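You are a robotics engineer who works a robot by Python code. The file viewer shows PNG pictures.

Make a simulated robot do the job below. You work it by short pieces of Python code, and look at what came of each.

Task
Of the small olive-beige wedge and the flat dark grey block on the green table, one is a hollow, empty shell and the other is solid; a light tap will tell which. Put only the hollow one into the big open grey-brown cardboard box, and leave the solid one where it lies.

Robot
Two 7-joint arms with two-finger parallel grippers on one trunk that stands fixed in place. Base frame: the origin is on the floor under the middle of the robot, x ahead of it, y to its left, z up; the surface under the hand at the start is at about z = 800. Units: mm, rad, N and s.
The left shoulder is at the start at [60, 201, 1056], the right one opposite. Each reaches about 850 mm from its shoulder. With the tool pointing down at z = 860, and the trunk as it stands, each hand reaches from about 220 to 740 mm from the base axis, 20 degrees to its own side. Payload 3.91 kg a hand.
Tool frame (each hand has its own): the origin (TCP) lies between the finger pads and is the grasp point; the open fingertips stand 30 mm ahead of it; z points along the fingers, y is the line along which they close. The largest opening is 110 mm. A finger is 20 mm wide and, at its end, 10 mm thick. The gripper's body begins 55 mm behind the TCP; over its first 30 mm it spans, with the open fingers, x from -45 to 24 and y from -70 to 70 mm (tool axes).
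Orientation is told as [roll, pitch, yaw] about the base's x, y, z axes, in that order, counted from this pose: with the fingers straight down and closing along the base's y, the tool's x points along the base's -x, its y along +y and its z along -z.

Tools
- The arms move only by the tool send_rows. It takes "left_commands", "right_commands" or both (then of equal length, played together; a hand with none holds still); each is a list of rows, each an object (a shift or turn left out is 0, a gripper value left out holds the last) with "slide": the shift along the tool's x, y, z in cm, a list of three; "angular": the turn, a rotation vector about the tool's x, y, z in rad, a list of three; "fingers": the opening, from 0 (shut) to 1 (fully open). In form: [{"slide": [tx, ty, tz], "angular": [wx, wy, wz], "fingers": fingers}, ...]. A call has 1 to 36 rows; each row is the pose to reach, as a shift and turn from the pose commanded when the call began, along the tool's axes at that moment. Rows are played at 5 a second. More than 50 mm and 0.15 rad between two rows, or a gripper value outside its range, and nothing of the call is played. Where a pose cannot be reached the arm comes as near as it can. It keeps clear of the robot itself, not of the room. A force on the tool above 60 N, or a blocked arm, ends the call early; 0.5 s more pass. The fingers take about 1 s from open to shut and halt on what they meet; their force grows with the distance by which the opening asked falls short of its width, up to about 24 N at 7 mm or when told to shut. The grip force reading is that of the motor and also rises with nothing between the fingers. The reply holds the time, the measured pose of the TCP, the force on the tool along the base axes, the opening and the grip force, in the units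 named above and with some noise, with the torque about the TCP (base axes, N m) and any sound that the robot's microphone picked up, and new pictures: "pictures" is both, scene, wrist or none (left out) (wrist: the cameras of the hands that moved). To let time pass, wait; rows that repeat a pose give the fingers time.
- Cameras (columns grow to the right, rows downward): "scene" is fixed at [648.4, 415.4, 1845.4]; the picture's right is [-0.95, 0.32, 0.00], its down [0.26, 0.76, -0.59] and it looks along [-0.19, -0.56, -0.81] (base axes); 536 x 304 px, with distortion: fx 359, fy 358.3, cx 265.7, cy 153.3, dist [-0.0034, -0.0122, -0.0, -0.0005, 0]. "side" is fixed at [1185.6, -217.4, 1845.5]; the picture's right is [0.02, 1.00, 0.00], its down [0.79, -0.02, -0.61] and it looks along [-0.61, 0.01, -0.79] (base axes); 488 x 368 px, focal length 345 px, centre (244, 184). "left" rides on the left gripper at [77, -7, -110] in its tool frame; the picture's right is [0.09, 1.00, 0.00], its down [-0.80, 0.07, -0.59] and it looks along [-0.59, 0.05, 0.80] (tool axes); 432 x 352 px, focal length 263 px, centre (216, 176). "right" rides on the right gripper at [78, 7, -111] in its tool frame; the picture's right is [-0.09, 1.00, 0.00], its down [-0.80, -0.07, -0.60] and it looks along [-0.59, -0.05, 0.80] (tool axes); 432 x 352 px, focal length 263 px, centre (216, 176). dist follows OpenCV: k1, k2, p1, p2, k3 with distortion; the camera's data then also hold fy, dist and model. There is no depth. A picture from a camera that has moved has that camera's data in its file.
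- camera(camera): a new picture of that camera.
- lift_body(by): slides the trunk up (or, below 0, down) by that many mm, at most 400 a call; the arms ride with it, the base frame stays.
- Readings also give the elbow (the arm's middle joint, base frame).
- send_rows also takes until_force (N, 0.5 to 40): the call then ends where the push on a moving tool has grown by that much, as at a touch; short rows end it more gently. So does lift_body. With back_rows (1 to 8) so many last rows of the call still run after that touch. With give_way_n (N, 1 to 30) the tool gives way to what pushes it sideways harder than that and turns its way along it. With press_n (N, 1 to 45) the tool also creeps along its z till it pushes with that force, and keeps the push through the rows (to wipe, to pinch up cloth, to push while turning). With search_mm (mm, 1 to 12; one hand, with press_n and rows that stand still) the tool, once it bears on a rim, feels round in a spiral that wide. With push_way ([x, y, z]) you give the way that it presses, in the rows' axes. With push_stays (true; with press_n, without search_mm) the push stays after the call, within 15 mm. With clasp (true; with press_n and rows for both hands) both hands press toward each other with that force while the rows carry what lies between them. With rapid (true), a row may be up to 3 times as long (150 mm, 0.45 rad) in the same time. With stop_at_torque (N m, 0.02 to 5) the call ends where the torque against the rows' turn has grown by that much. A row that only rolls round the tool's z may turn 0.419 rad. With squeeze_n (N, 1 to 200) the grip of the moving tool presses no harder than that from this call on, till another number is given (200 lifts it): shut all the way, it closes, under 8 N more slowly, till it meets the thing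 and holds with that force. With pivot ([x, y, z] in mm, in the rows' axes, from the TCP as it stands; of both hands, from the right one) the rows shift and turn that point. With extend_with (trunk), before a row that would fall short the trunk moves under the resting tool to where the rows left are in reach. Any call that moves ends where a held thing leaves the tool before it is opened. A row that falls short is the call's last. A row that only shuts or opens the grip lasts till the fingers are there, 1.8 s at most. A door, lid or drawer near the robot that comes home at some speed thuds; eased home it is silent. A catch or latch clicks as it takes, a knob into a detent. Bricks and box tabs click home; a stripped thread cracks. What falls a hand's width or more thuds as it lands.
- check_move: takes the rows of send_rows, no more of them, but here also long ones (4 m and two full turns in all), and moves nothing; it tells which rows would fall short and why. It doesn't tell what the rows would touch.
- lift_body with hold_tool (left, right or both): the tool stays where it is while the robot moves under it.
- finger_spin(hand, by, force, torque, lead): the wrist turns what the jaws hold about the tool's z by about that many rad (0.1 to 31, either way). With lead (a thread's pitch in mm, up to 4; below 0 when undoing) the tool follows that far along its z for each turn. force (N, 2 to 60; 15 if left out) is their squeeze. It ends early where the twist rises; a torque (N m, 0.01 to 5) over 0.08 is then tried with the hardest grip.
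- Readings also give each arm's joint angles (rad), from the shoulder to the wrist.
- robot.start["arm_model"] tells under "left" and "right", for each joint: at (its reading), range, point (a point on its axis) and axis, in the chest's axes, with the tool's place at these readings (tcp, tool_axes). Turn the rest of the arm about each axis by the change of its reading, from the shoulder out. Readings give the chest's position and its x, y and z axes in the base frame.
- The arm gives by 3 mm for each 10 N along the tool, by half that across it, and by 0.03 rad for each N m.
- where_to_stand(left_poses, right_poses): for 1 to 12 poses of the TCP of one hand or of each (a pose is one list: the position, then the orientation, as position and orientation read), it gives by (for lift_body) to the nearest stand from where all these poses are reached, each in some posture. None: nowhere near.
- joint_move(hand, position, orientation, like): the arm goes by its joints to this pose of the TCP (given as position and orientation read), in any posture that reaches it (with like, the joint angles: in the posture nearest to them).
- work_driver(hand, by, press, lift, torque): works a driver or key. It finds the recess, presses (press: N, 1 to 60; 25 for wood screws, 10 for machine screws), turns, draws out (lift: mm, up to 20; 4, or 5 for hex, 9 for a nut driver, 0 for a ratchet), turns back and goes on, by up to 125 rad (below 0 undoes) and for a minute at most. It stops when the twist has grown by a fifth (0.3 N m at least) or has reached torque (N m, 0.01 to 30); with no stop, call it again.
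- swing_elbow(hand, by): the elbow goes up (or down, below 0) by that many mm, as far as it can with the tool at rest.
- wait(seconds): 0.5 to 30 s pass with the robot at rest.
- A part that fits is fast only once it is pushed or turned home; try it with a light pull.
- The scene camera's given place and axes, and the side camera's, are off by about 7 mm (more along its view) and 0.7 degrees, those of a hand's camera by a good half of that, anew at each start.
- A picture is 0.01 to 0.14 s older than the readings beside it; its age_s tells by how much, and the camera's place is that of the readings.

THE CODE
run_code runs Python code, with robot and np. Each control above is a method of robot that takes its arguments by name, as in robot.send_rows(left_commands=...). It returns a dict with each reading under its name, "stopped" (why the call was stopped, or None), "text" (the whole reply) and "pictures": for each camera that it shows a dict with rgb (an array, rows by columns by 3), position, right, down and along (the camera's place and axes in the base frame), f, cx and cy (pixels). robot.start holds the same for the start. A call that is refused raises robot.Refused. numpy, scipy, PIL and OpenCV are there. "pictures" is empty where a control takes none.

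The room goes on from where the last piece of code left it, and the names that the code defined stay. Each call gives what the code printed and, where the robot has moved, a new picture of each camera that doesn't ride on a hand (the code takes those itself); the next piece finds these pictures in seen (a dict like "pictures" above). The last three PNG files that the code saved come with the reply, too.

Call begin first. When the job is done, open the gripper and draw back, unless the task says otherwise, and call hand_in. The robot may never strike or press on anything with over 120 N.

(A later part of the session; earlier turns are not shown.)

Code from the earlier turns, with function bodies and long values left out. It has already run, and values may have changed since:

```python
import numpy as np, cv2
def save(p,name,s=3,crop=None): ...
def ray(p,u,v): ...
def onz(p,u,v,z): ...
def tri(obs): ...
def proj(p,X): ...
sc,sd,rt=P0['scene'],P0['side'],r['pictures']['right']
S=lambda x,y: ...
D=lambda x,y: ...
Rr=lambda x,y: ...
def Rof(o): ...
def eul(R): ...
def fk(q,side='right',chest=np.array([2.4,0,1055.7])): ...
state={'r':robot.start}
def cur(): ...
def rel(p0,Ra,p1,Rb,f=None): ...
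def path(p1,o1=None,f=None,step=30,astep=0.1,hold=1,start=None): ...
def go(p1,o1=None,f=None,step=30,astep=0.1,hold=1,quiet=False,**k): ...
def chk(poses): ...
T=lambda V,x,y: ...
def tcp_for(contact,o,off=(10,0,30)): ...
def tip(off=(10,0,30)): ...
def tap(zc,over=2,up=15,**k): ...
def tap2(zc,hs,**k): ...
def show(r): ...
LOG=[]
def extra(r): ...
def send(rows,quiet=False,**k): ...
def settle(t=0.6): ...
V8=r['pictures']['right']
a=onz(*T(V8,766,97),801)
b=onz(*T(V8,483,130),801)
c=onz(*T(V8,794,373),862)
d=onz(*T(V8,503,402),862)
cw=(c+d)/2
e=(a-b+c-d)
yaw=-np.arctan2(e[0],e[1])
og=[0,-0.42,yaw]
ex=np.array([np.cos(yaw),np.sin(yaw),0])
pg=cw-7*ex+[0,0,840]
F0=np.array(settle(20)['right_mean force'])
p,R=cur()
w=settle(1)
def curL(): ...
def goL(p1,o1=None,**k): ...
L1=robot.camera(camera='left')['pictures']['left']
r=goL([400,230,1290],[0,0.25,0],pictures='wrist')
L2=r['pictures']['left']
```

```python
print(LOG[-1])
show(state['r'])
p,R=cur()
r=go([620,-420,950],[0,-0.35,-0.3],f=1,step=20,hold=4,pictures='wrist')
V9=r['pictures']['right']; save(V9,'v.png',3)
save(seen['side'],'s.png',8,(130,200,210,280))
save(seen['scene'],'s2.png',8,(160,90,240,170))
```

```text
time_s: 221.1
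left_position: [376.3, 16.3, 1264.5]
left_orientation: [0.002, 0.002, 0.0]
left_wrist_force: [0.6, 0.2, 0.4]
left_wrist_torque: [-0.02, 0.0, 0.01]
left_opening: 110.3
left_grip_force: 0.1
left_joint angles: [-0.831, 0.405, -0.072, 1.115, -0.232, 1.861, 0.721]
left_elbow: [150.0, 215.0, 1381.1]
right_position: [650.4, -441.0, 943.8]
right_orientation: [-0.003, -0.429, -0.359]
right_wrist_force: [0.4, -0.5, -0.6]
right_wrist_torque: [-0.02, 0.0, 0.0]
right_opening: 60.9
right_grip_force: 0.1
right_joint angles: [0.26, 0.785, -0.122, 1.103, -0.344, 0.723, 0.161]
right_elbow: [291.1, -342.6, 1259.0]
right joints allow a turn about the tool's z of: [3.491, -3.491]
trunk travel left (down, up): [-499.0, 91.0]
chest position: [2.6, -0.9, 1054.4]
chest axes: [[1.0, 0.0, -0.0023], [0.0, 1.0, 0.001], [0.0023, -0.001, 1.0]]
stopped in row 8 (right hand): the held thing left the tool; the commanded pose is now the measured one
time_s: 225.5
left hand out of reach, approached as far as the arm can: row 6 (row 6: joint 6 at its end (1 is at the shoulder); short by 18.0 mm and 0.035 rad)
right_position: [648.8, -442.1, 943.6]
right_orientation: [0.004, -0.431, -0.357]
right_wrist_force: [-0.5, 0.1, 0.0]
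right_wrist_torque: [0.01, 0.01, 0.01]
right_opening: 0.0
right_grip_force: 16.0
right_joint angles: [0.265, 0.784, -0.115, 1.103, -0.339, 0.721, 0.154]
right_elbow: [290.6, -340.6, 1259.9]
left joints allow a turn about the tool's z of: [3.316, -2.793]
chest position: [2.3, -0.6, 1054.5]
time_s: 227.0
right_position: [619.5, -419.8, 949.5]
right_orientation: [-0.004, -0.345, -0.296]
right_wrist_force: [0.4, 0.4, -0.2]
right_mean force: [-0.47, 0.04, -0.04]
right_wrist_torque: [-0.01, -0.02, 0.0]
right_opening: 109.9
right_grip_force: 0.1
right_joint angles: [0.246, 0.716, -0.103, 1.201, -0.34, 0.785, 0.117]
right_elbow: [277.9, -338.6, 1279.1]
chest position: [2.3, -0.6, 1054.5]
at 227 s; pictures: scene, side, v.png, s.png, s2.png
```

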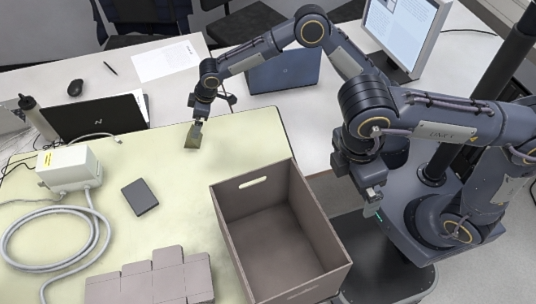

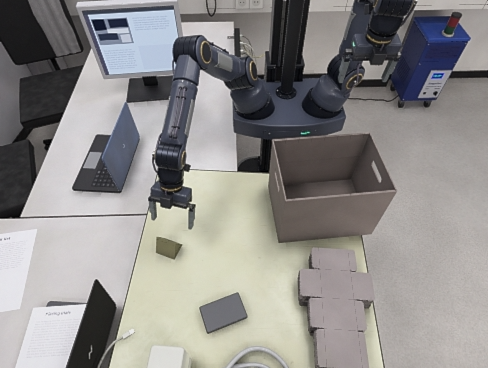

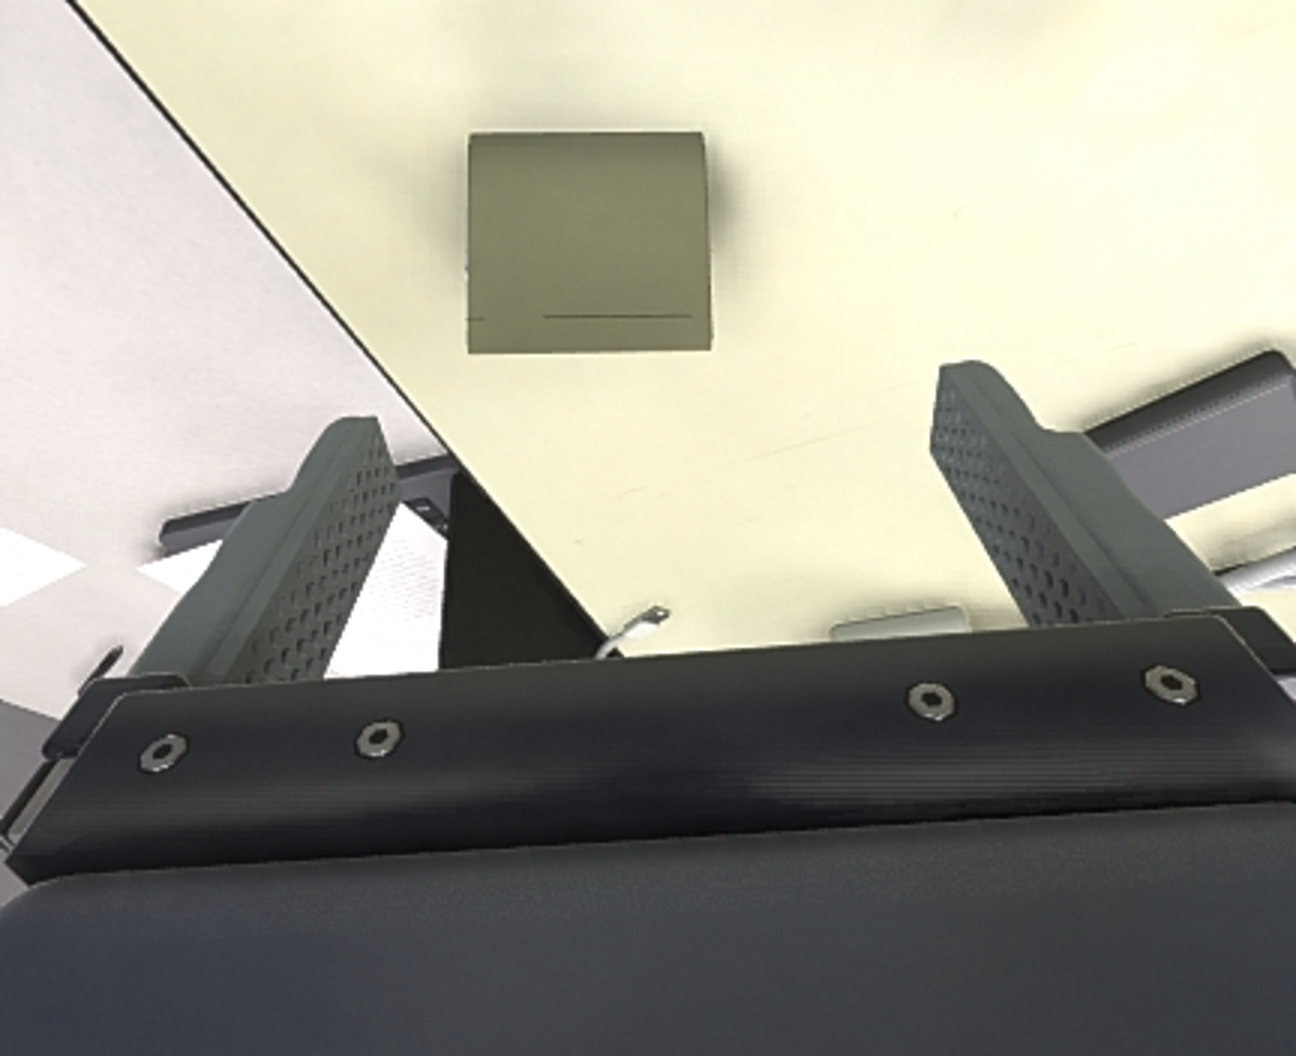

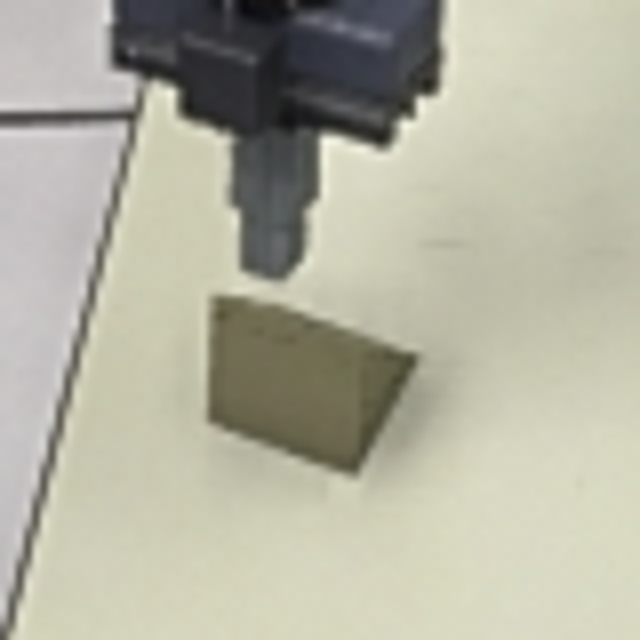

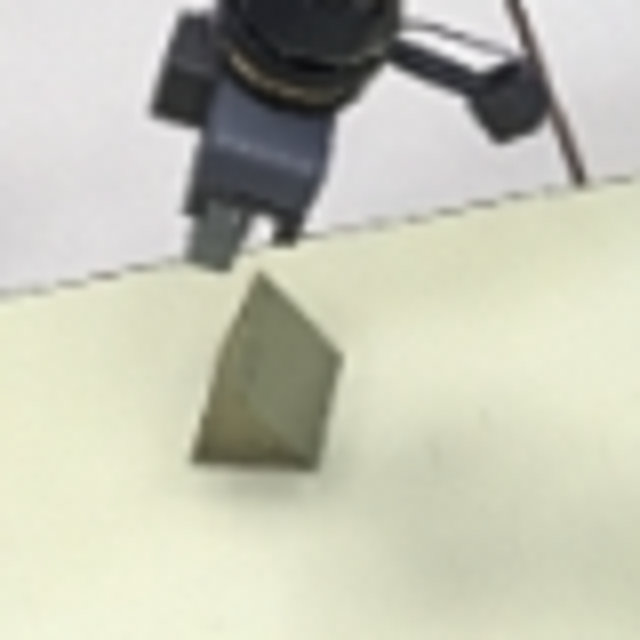

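```python
a=onz(*T(V9,704,132),801);b=onz(*T(V9,470,133),801);c=onz(*T(V9,712,350),862);d=onz(*T(V9,468,353),862)
print(a,b,c,d,np.linalg.norm(a-b),np.linalg.norm(c-d))
cw=(c+d)/2; cw[2]=0; e=(a-b+c-d); yaw=-np.arctan2(e[0],e[1]); print(cw,yaw)
ex=np.array([np.cos(yaw),np.sin(yaw),0]); ey=np.array([-np.sin(yaw),np.cos(yaw),0])
print('half base',(cw-(a+b)/2)@ex)
for pp in (0.1,0.15,0.2,0.25):
    og=[0,-pp,yaw]; pg=cw-3*ex+[0,0,837]
    print(pp,chk([(pg+[0,0,70]-10*ex,og),(pg,og)]))
print('rim near -y',tri([T(L1,341,250),T(L2,89,260)]))
print('rim near +y',tri([T(L1,1098,254),T(L2,816,264)]))
print('floor far -y',tri([T(L1,496,441),T(L2,357,489)]))
print('floor far +y',tri([T(L1,866,443),T(L2,724,491)]))
print('outer bottom near',tri([T(L1,456,133),T(L2,300,192)]),tri([T(L1,932,139),T(L2,750,197)]))
print([onz(*T(L1,*x),804).round(1) for x in ((496,441),(866,443))])
```

```text
[ 640.84236178 -407.95145594  801.        ] [ 614.61276023 -471.55620841  801.        ] [ 667.47670623 -418.62037257  862.        ] [ 641.44641932 -482.1832012   862.        ] 68.80084690504258 68.6863088217079
[ 654.46156278 -450.40178688    0.        ] -0.3899127422712899
half base 28.774776899678
0.1 every row is in reach
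0.15 every row is in reach
0.2 every row is in reach
0.25 every row is in reach
rim near -y (array([ 416.5, -110.8, 1032.1]), [0.2, 0.2])
rim near +y (array([ 388.8,  211.9, 1035.6]), [0.6, 0.6])
floor far -y (array([649.6, -87.7, 790.4]), [0.1, 0.1])
floor far +y (array([623.2, 226.5, 792.3]), [0.2, 0.2])
outer bottom near (array([ 414.6, -109.9,  782.9]), [0.8, 0.8]) (array([388.5, 212.9, 788.7]), [0.1, 0.1])
[array([641.6, -85.5, 804. ]), array([617. , 222.1, 804. ])]
at 227 s; pictures: scene, side
```

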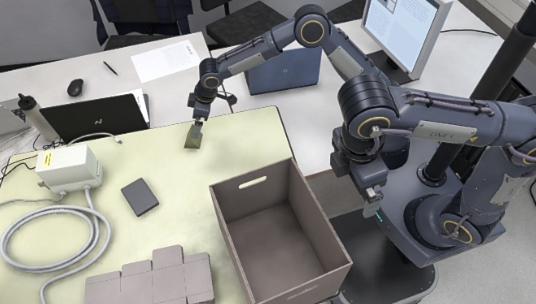

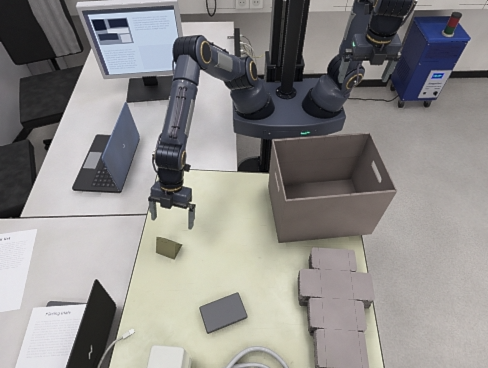

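```python
r=goL([330,440,1250],[0,0,0.3])
og=[0,-0.1,yaw]; pg=cw-2*ex+[0,0,837]
go(pg+[0,0,70]-10*ex,og,step=20,hold=2,quiet=True)
go(pg+[0,0,25],og,step=15,hold=2,quiet=True)
F0=np.array(settle(6)['right_mean force']); print(F0,cur()[0]-pg)
r=go(pg,og,step=8,hold=2,until_force=4,quiet=True,pictures='wrist'); print(cur()[0],pg)
save(r['pictures']['right'],'v0.png',2)
p,R=cur()
r=send([rel(p,R,p,R,0)]*8,squeeze_n=16,pictures='wrist')
save(r['pictures']['right'],'v1.png',2)
```

```text
[331.8, 444.2, 1250.1] [54.7, 321.9, 1368.2] None ["left joints allow a turn about the tool's z of: [3.142, -2.967]"]
[-0.03 -0.07  0.05] [ 2.18832168  0.14157147 25.9       ]
[ 650.3 -448.8  837.5] [ 652.61167832 -449.64157147  837.        ]
time_s: 245.4
right_position: [650.2, -448.9, 837.7]
right_orientation: [0.0, -0.104, -0.388]
right_wrist_force: [0.0, -0.3, -0.5]
right_mean force: [0.0, 0.03, 0.06]
right_wrist_torque: [0.01, -0.03, -0.02]
right_opening: 68.1
right_grip_force: 13.5
right_joint angles: [0.354, 1.154, -0.094, 0.634, -0.258, 1.122, 0.073]
right_elbow: [350.0, -348.9, 1147.5]
chest position: [1.9, -0.6, 1055.0]
at 245 s; pictures: scene, side, v0.png, v1.png
```

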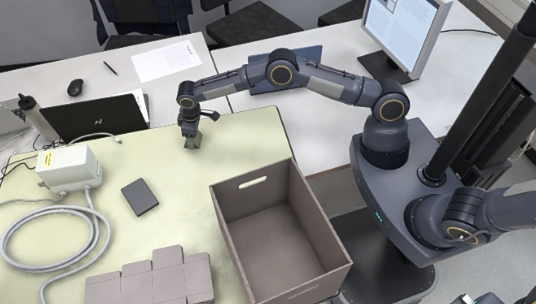

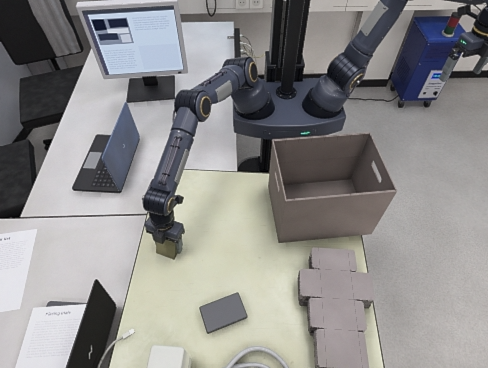

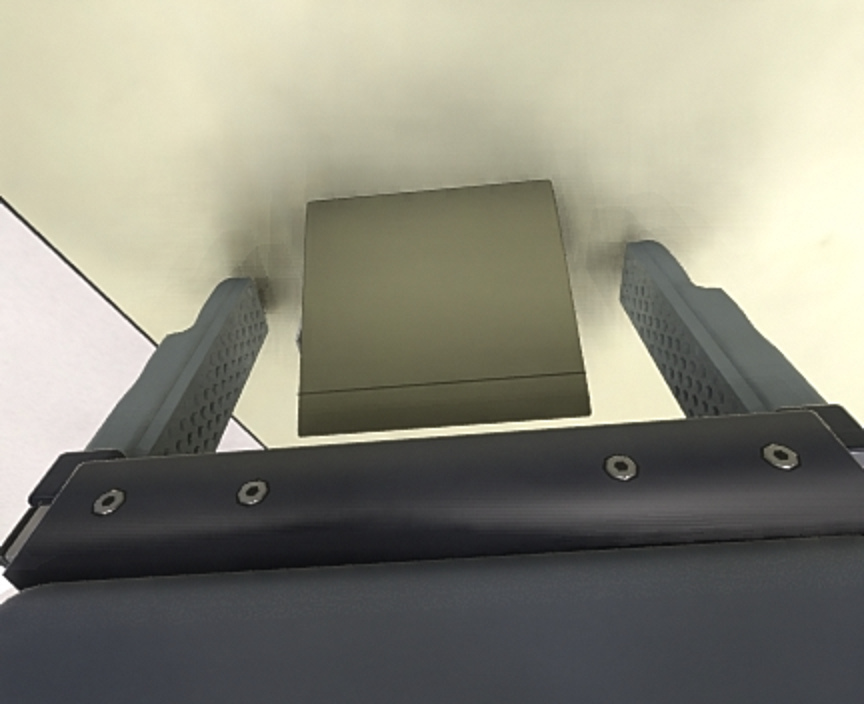

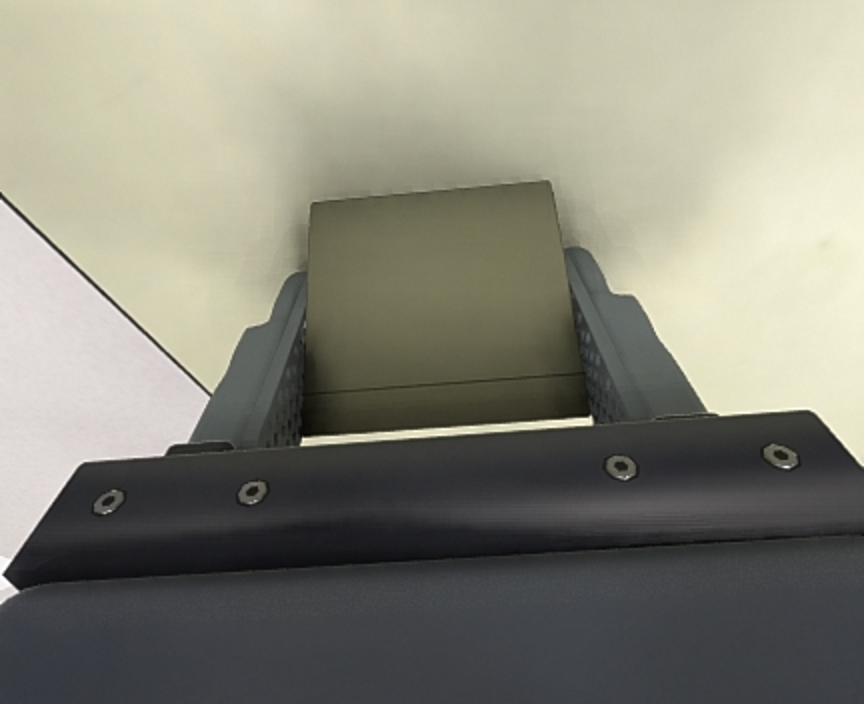

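```python
r=go(cur()[0]+[-3,0,20],step=8,hold=2,pictures='wrist',quiet=True)
Wa=r['pictures']['right']
w=settle(6); F1=np.array(w['right_mean force']); print(F1,'grams',-(F1-F0)[2]/9.81*1000,w['right_opening'],w['right_grip_force'])
Wb=robot.camera(camera='right')['pictures']['right']
save(np.hstack([Wa['rgb'][60:240,120:320],Wb['rgb'][60:240,120:320]]),'v.png',4)
def wedge_rows(V):
    im=V['rgb'].astype(float).mean(2)[:,205:225].mean(1)
    g=np.diff(im); return 70+np.argmin(g[70:150]), 170+np.argmax(g[170:222])
print(wedge_rows(Wa),wedge_rows(Wb))
oB=[0,-0.1,1.65]
print(chk([([600,-380,1000],[0,-0.1,0]),([560,-280,1140],[0,-0.1,0.6]),([515,80,1140],oB),([515,80,1000],oB),([515,80,900],oB),([515,80,838],oB)]))
print(robot.where_to_stand(right_poses=[[515,80,838]+oB,[515,80,1140]+oB])['text'])
```

```text
[-0.05  0.1  -0.22] grams 27.522935779816514 68.1 13.2
(np.int64(88), np.int64(213)) (np.int64(92), np.int64(213))
every row is in reach
by: 0.0
at 253 s; pictures: scene, side, v.png
```

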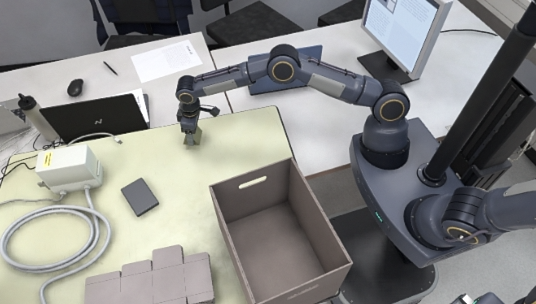

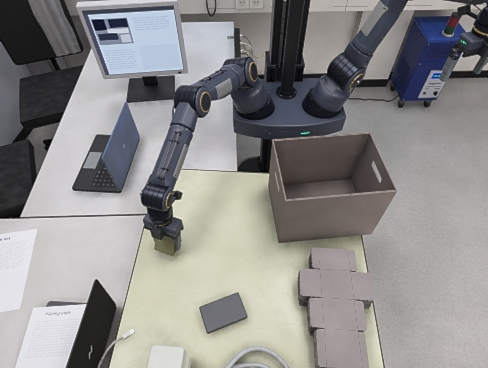

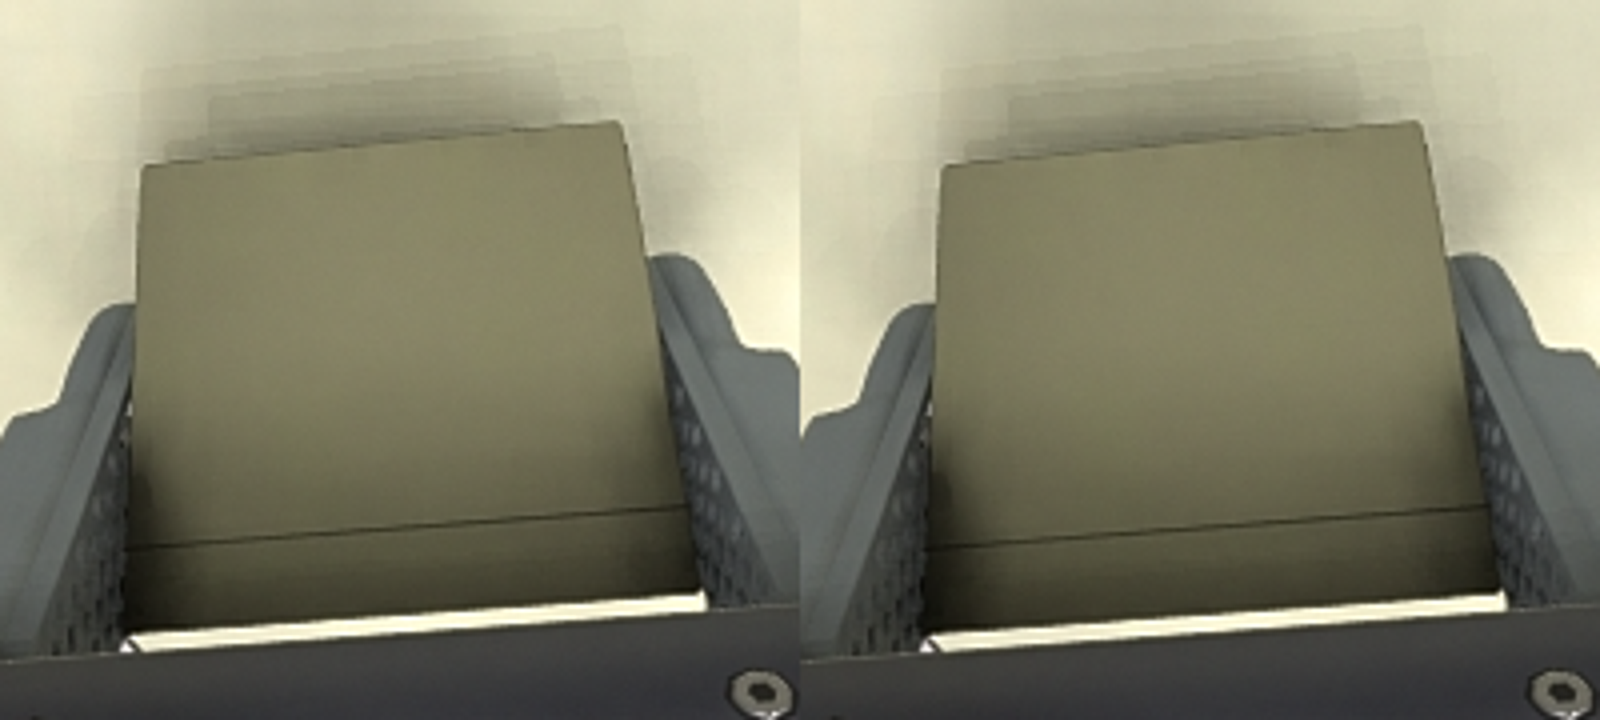

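```python
def ok(r): return r['stopped'] is None and r['right_opening']>64
r=go([560,-340,865],[0,-0.1,0.2],step=14,astep=0.06,hold=1,quiet=True,pictures='wrist')
print(r['right_opening'],r['right_grip_force'],wedge_rows(r['pictures']['right']))
save(r['pictures']['right'],'v0.png',2)
if ok(r):
    r=robot.lift_body(by=80); state['r']=r; show(r)
    print(chk([([550,-320,1140],[0,-0.1,0.8]),([515,80,1140],oB),([515,80,1000],oB),([515,80,900],oB),([515,80,838],oB)]))
```

```text
68.1 13.4 (np.int64(80), np.int64(213))
time_s: 258.2
right_position: [560.1, -338.4, 945.2]
right_orientation: [0.001, -0.1, 0.2]
right_wrist_force: [0.8, 0.1, 0.1]
right_wrist_torque: [0.0, -0.03, -0.01]
right_opening: 68.1
right_grip_force: 13.5
right_joint angles: [0.26, 0.778, -0.002, 1.398, -0.4, 0.817, -0.227]
right_elbow: [287.5, -339.2, 1339.0]
chest position: [2.4, 0.0, 1135.0]
every row is in reach
at 258 s; pictures: scene, side, v0.png
```

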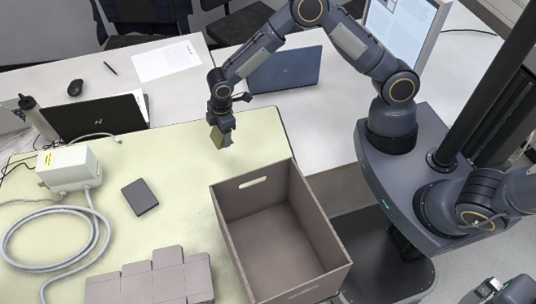

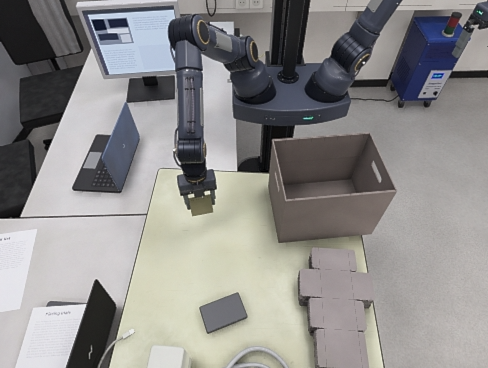

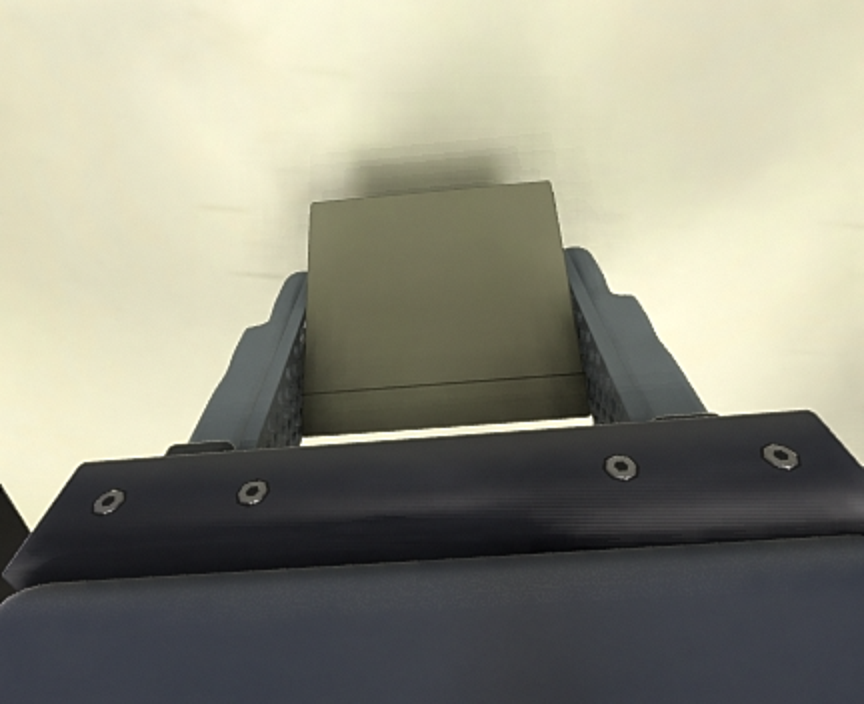

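```python
r=go([550,-300,1135],[0,-0.1,0.9],step=16,astep=0.06,hold=0,quiet=True)
if ok(r):
    r=go([515,80,1135],oB,step=18,astep=0.06,hold=2,pictures='wrist')
    V10=r['pictures']['right']; save(V10,'v.png',3)
```

```text
time_s: 268.6
right_position: [513.2, 77.5, 1133.6]
right_orientation: [-0.001, -0.096, 1.644]
right_wrist_force: [0.4, 0.5, 0.0]
right_mean force: [-0.05, -0.2, 0.16]
right_wrist_torque: [-0.01, -0.02, -0.01]
right_opening: 68.1
right_grip_force: 13.1
right_joint angles: [-0.412, 0.906, 0.393, 1.068, -0.503, 1.412, -0.822]
right_elbow: [304.9, -173.8, 1368.1]
chest position: [0.9, 0.3, 1134.9]
at 269 s; pictures: scene, side, v.png
```

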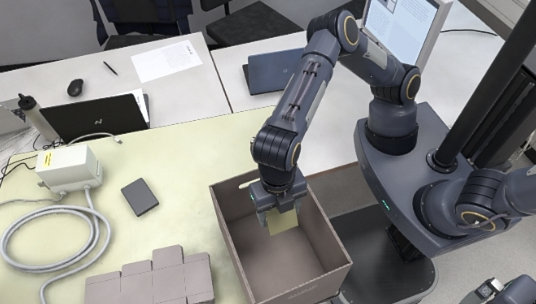

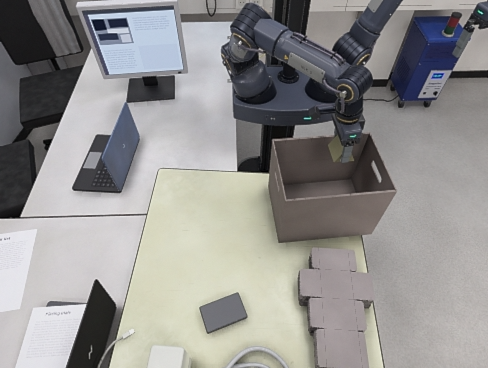

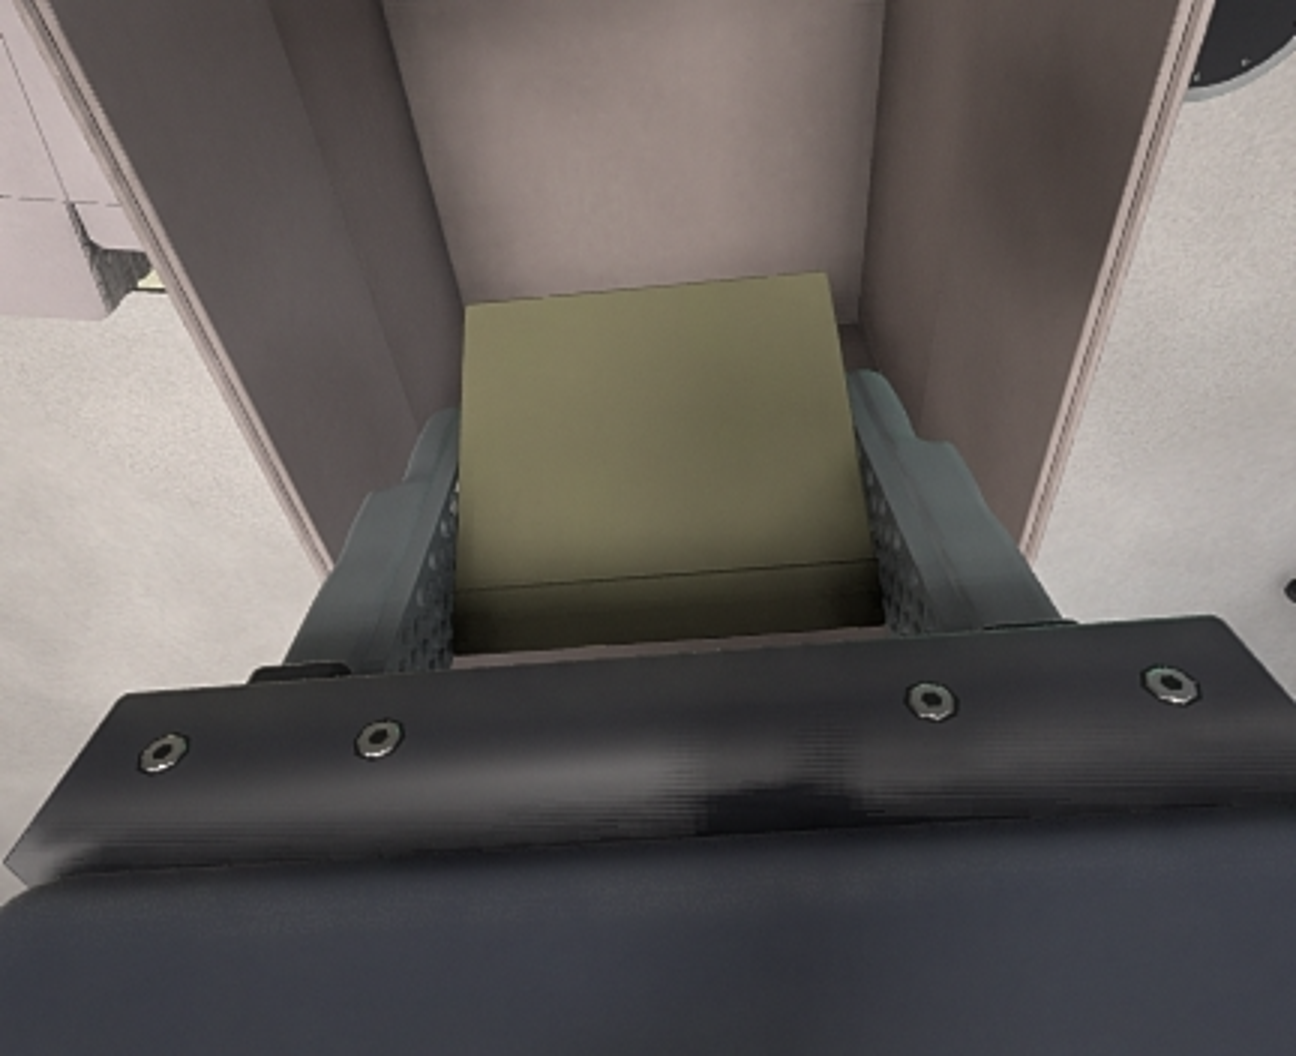

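```python
p,R=cur()
for z in (1040,1050):
    print(z,[ (round(float((onz(*T(V10,*a),z)-p)@R[:,1])),onz(*T(V10,*a),z).round()) for a in ((48,0),(335,565),(1178,0),(1020,550))])
print('floor',[onz(*T(V10,*a),804).round() for a in ((384,0),(463,300),(885,0),(860,322))])
def clearance():
    r=state['r']; pts=fk(np.array(r['right_joint angles']),chest=np.array(r['chest position']))[2]
    C=np.array([[411,-107,1050],[645,-88,1050],[619,228,1050],[385,210,1050.]])
    rim=np.vstack([np.linspace(C[i],C[(i+1)%4],60) for i in range(4)])
    fa=np.linspace(pts[4],pts[5],40)
    return np.linalg.norm(fa[:,None]-rim[None],axis=2).min().round(), pts[3].round(), pts[5].round()
r=go([515,80,930],oB,step=12,hold=1,until_force=4,pictures='wrist')
print(clearance()); save(r['pictures']['right'],'v.png',2)
```

```text
1040 [(-117, array([ 635.,   15., 1040.])), (-116, array([ 622.,  181., 1040.])), (119, array([ 398.,   18., 1040.])), (122, array([ 383.,  179., 1040.]))]
1050 [(-111, array([ 629.,   13., 1050.])), (-110, array([ 616.,  171., 1050.])), (113, array([ 404.,   17., 1050.])), (116, array([ 390.,  169., 1050.]))]
floor [array([630.,  49., 804.]), array([619., 196., 804.]), array([399.,  52., 804.]), array([383., 215., 804.])]
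time_s: 277.3
right_position: [514.9, 80.8, 930.9]
right_orientation: [-0.001, -0.104, 1.653]
right_wrist_force: [0.3, -0.5, -0.4]
right_wrist_torque: [0.04, 0.0, -0.02]
right_opening: 68.1
right_grip_force: 13.5
right_joint angles: [-0.314, 1.164, 0.316, 1.265, -0.634, 0.962, -0.763]
right_elbow: [353.4, -158.6, 1293.6]
chest position: [2.0, 2.0, 1134.9]
(np.float64(143.0), array([ 356., -154., 1294.]), array([ 516.,   62., 1136.]))
at 277 s; pictures: scene, side, v.png
```

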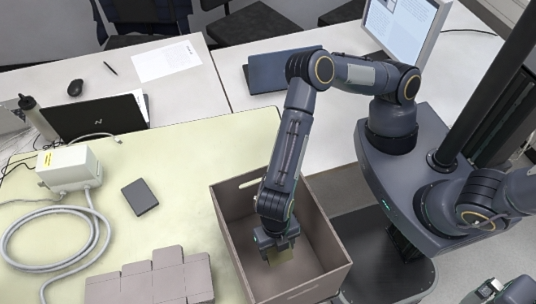

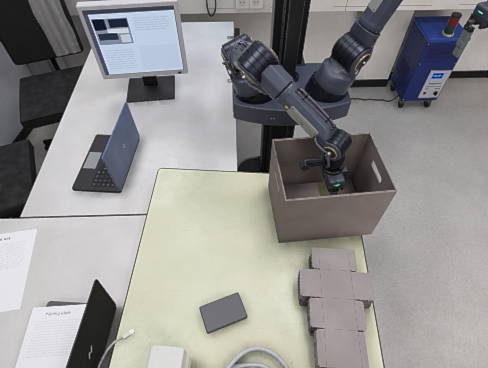

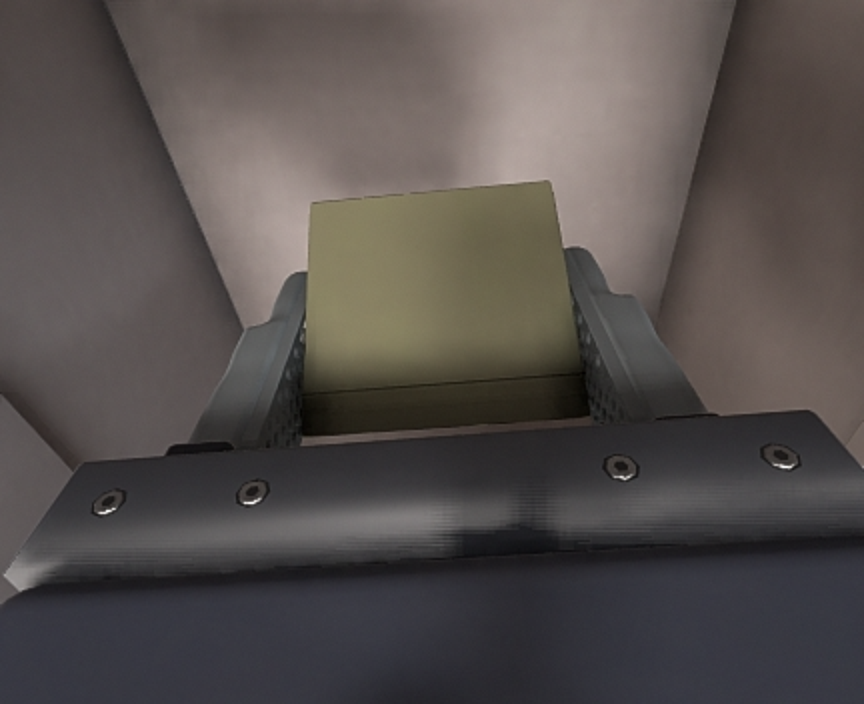

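```python
r=go([515,80,860],oB,step=10,hold=1,until_force=4,quiet=True)
print(cur()[0],clearance())
if r['stopped'] is None and clearance()[0]>80:
    p,R=cur()
    r=send([rel(p,R,p+[0,0,-d],R) for d in np.arange(2,29,2)],until_force=2.5,pictures='wrist')
    print(clearance()); save(r['pictures']['right'],'v.png',2)
    print(settle(1)['right_mean force'])
```

```text
[514.9  80.7 860.8] (np.float64(100.0), array([ 372., -140., 1254.]), array([ 516.,   62., 1065.]))
time_s: 283.5
right_position: [515.5, 81.1, 841.2]
right_orientation: [-0.001, -0.104, 1.653]
right_wrist_force: [0.1, 0.1, -0.2]
right_wrist_torque: [0.04, 0.0, 0.0]
right_opening: 68.1
right_grip_force: 13.3
right_joint angles: [-0.293, 1.335, 0.255, 1.229, -0.681, 0.813, -0.754]
right_elbow: [375.3, -139.5, 1242.2]
chest position: [2.0, 2.0, 1134.8]
stopped in row 11 (right hand): the force on the tool changed by as much as was asked; the commanded pose now lies on the row's line, as far along as the tool got
(np.float64(90.0), array([ 375., -136., 1242.]), array([ 515.,   62., 1047.]))
[-0.1, -0.06, -0.25]
at 284 s; pictures: scene, side, v.png
```

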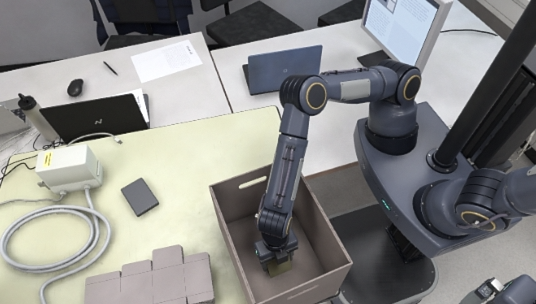

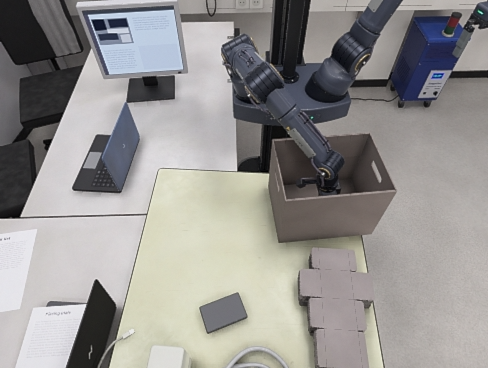

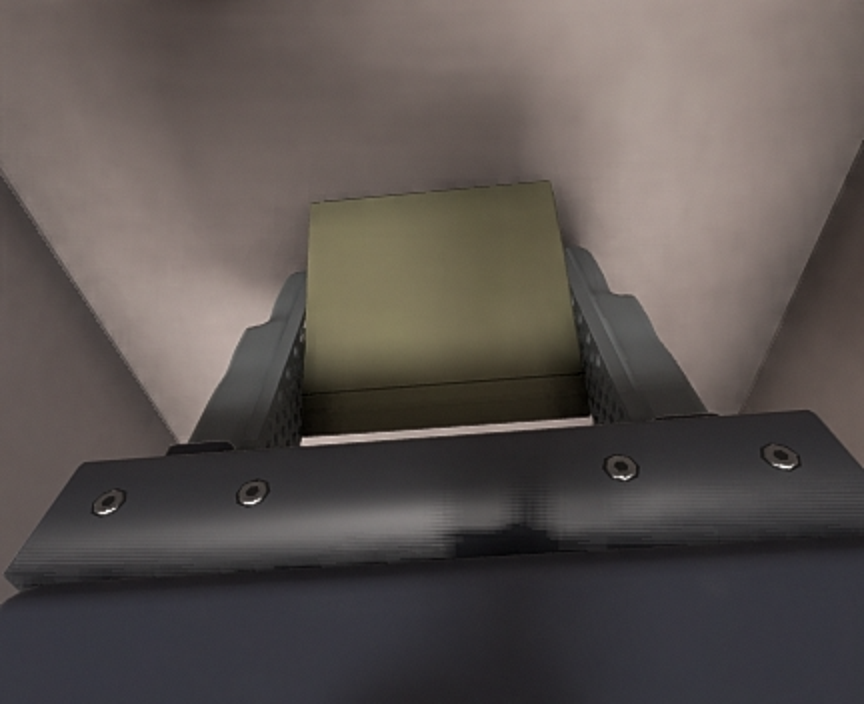

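```python
p,R=cur()
r=send([rel(p,R,p,R,f) for f in (0.7,0.8,0.88,0.88,0.88,0.88)],quiet=True); print(r['right_opening'])
r=go(p+[0,0,80],oB,step=12,hold=1,until_force=5,quiet=True,pictures='wrist')
save(r['pictures']['right'],'v0.png',2)
if r['stopped'] is None:
    r=go([515,80,1150],oB,step=25,hold=2,pictures='wrist')
    save(r['pictures']['right'],'v1.png',2)
```

```text
97.0
time_s: 293.2
right_position: [516.3, 79.3, 1150.2]
right_orientation: [-0.005, -0.103, 1.645]
right_wrist_force: [0.9, -1.1, -0.8]
right_mean force: [0.03, 0.1, 0.24]
right_wrist_torque: [0.01, -0.03, 0.01]
right_opening: 97.0
right_grip_force: 0.2
right_joint angles: [-0.428, 0.899, 0.389, 1.023, -0.49, 1.447, -0.836]
right_elbow: [299.0, -171.2, 1371.7]
chest position: [1.8, 1.9, 1134.9]
at 293 s; pictures: scene, side, v0.png, v1.png
```

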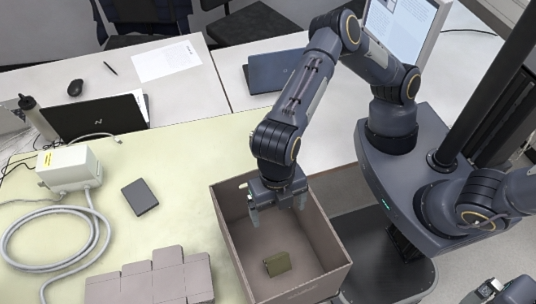

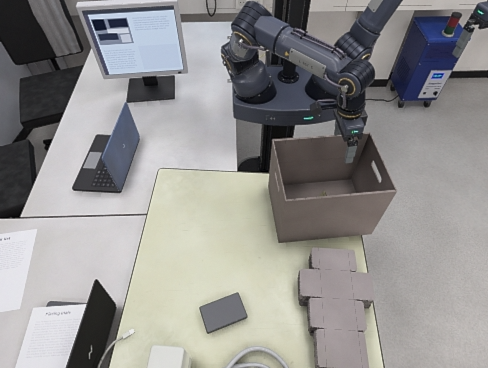

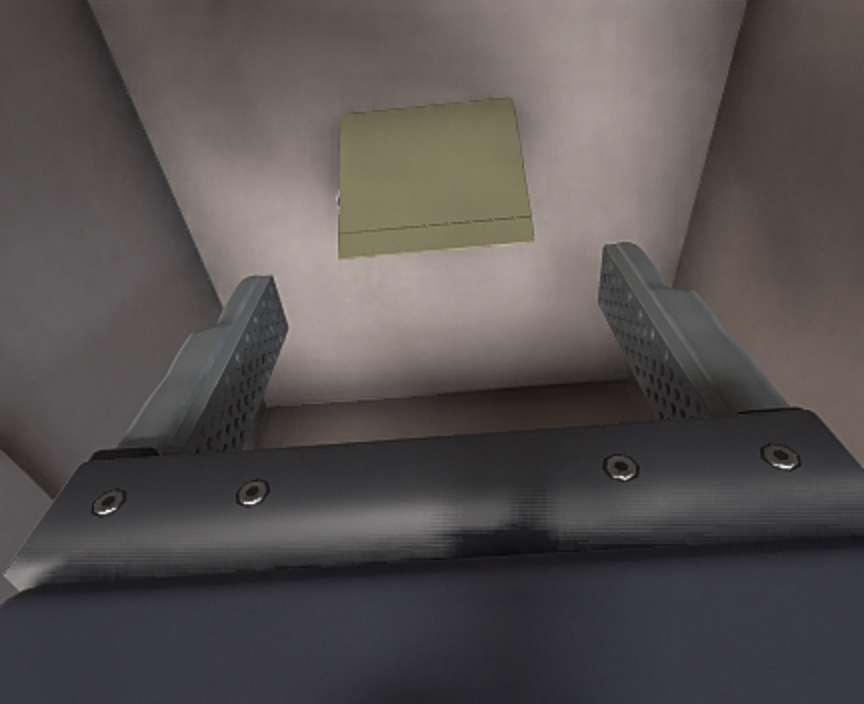

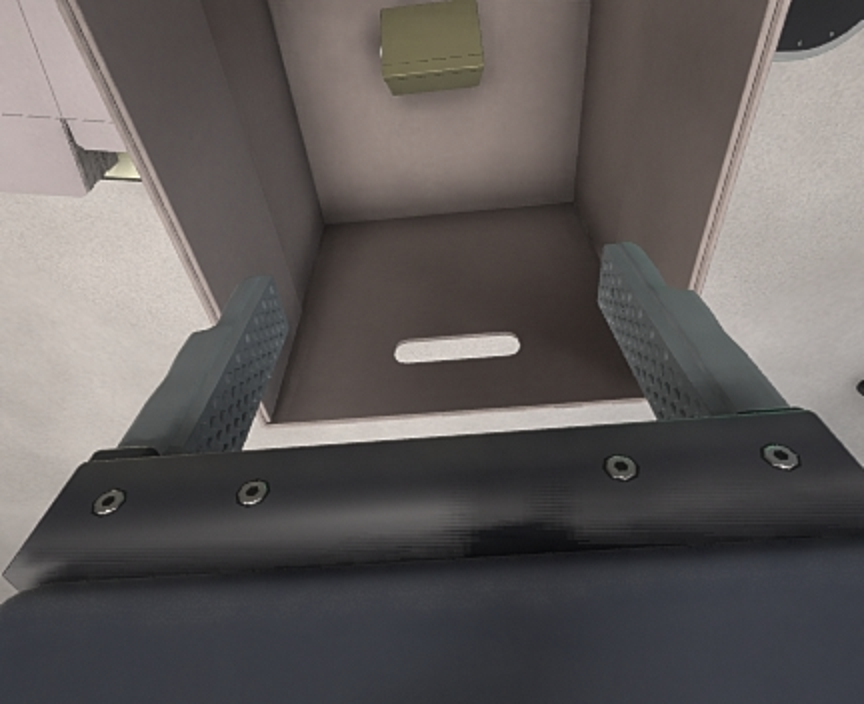

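```python
r=go([400,-380,1260],[0,0,0],f=1,hold=2)
sd2=robot.camera(camera='side')['pictures']['side']; sc2=robot.camera(camera='scene')['pictures']['scene']
def blk(V):
    g=V['rgb'].astype(float).mean(2); m=np.zeros(g.shape,np.uint8); m[280:340,190:260]=g[280:340,190:260]<150
    ys,xs=np.nonzero(m); P=np.array([onz(V,x,y,815)[:2] for x,y in zip(xs,ys)])
    c=P.mean(0); w,v=np.linalg.eigh(np.cov((P-c).T)); return c.round(1),round(np.degrees(np.arctan2(v[1,1],v[0,1]))%180,1)
print(blk(sd),blk(sd2))
save(np.hstack([sd['rgb'],sd2['rgb']]),'a.png',2); save(np.vstack([sc['rgb'],sc2['rgb']]),'b.png',2)
```

```text
time_s: 298.9
right_position: [398.4, -379.4, 1261.2]
right_orientation: [0.001, -0.006, 0.004]
right_wrist_force: [-0.5, -1.2, 0.2]
right_mean force: [0.15, -0.43, -0.04]
right_wrist_torque: [0.01, -0.02, -0.02]
right_opening: 109.9
right_grip_force: 0.0
right_joint angles: [0.096, 0.091, -0.066, 1.365, -0.339, 1.616, -0.195]
right_elbow: [91.0, -322.0, 1450.8]
chest position: [0.9, 0.0, 1134.9]
(array([ 864.2, -265.5]), np.float64(110.0)) (array([ 869.6, -271.4]), np.float64(108.7))
at 299 s; pictures: scene, side, a.png, b.png
```

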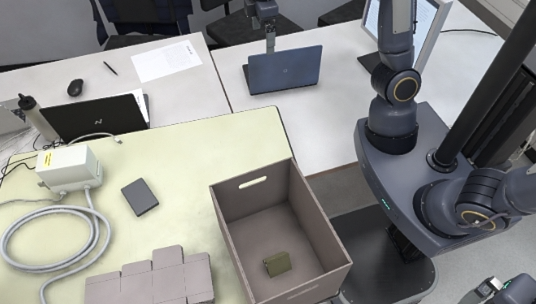

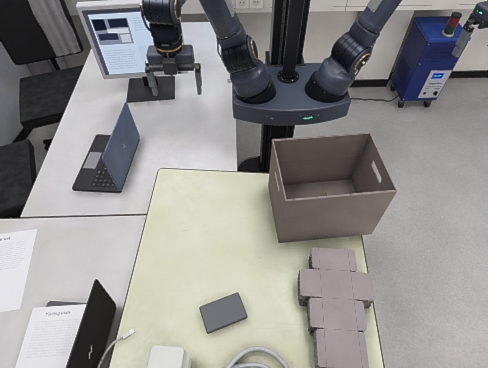

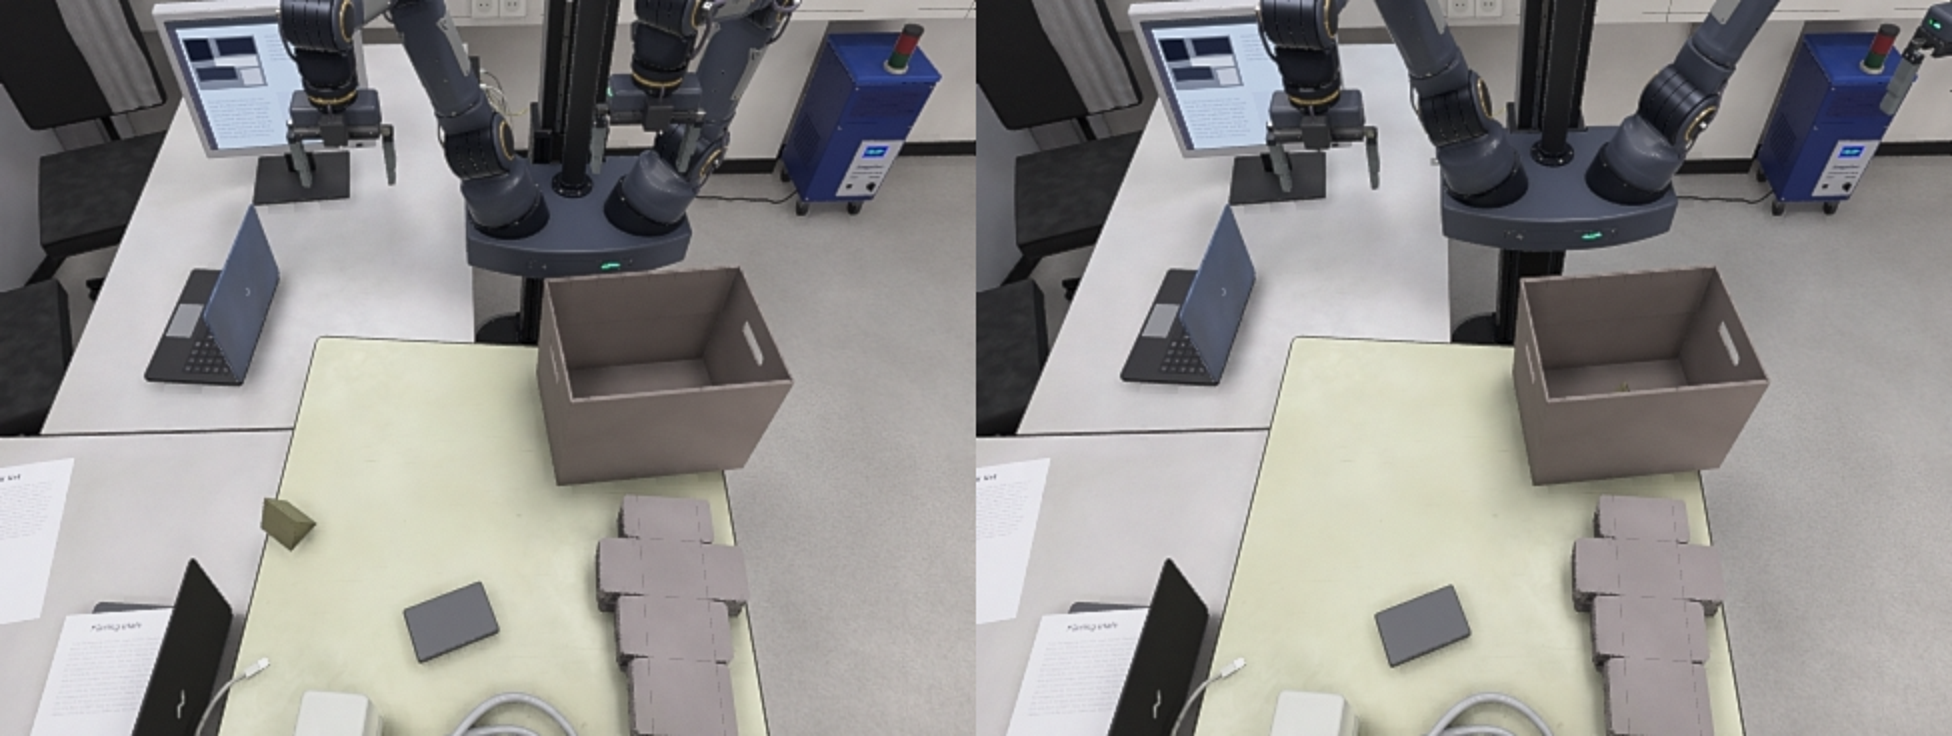

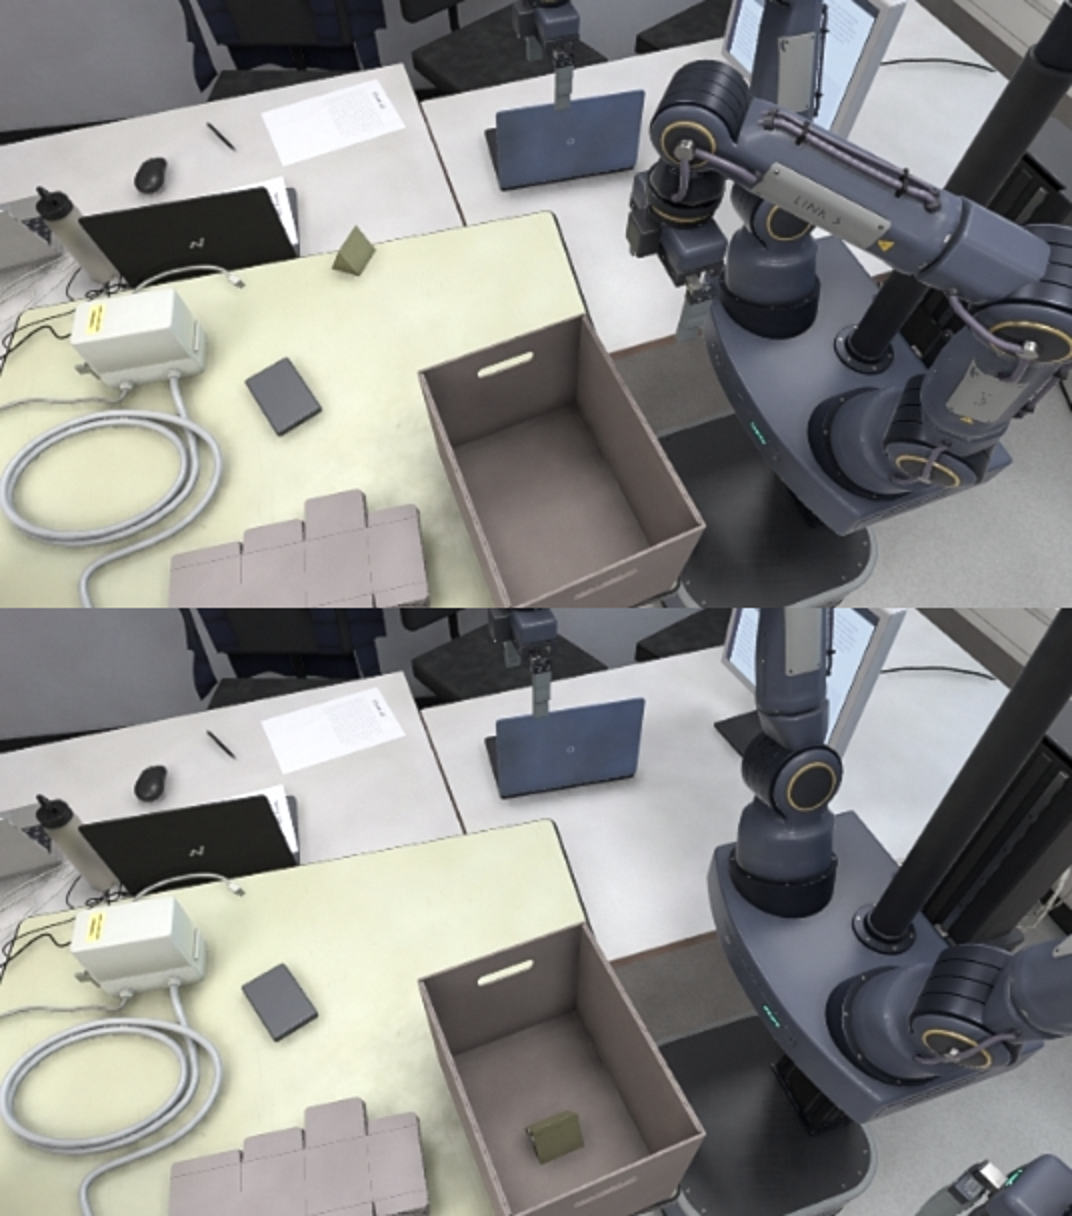

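Request:
hand_in()

```text
Handed in.
```

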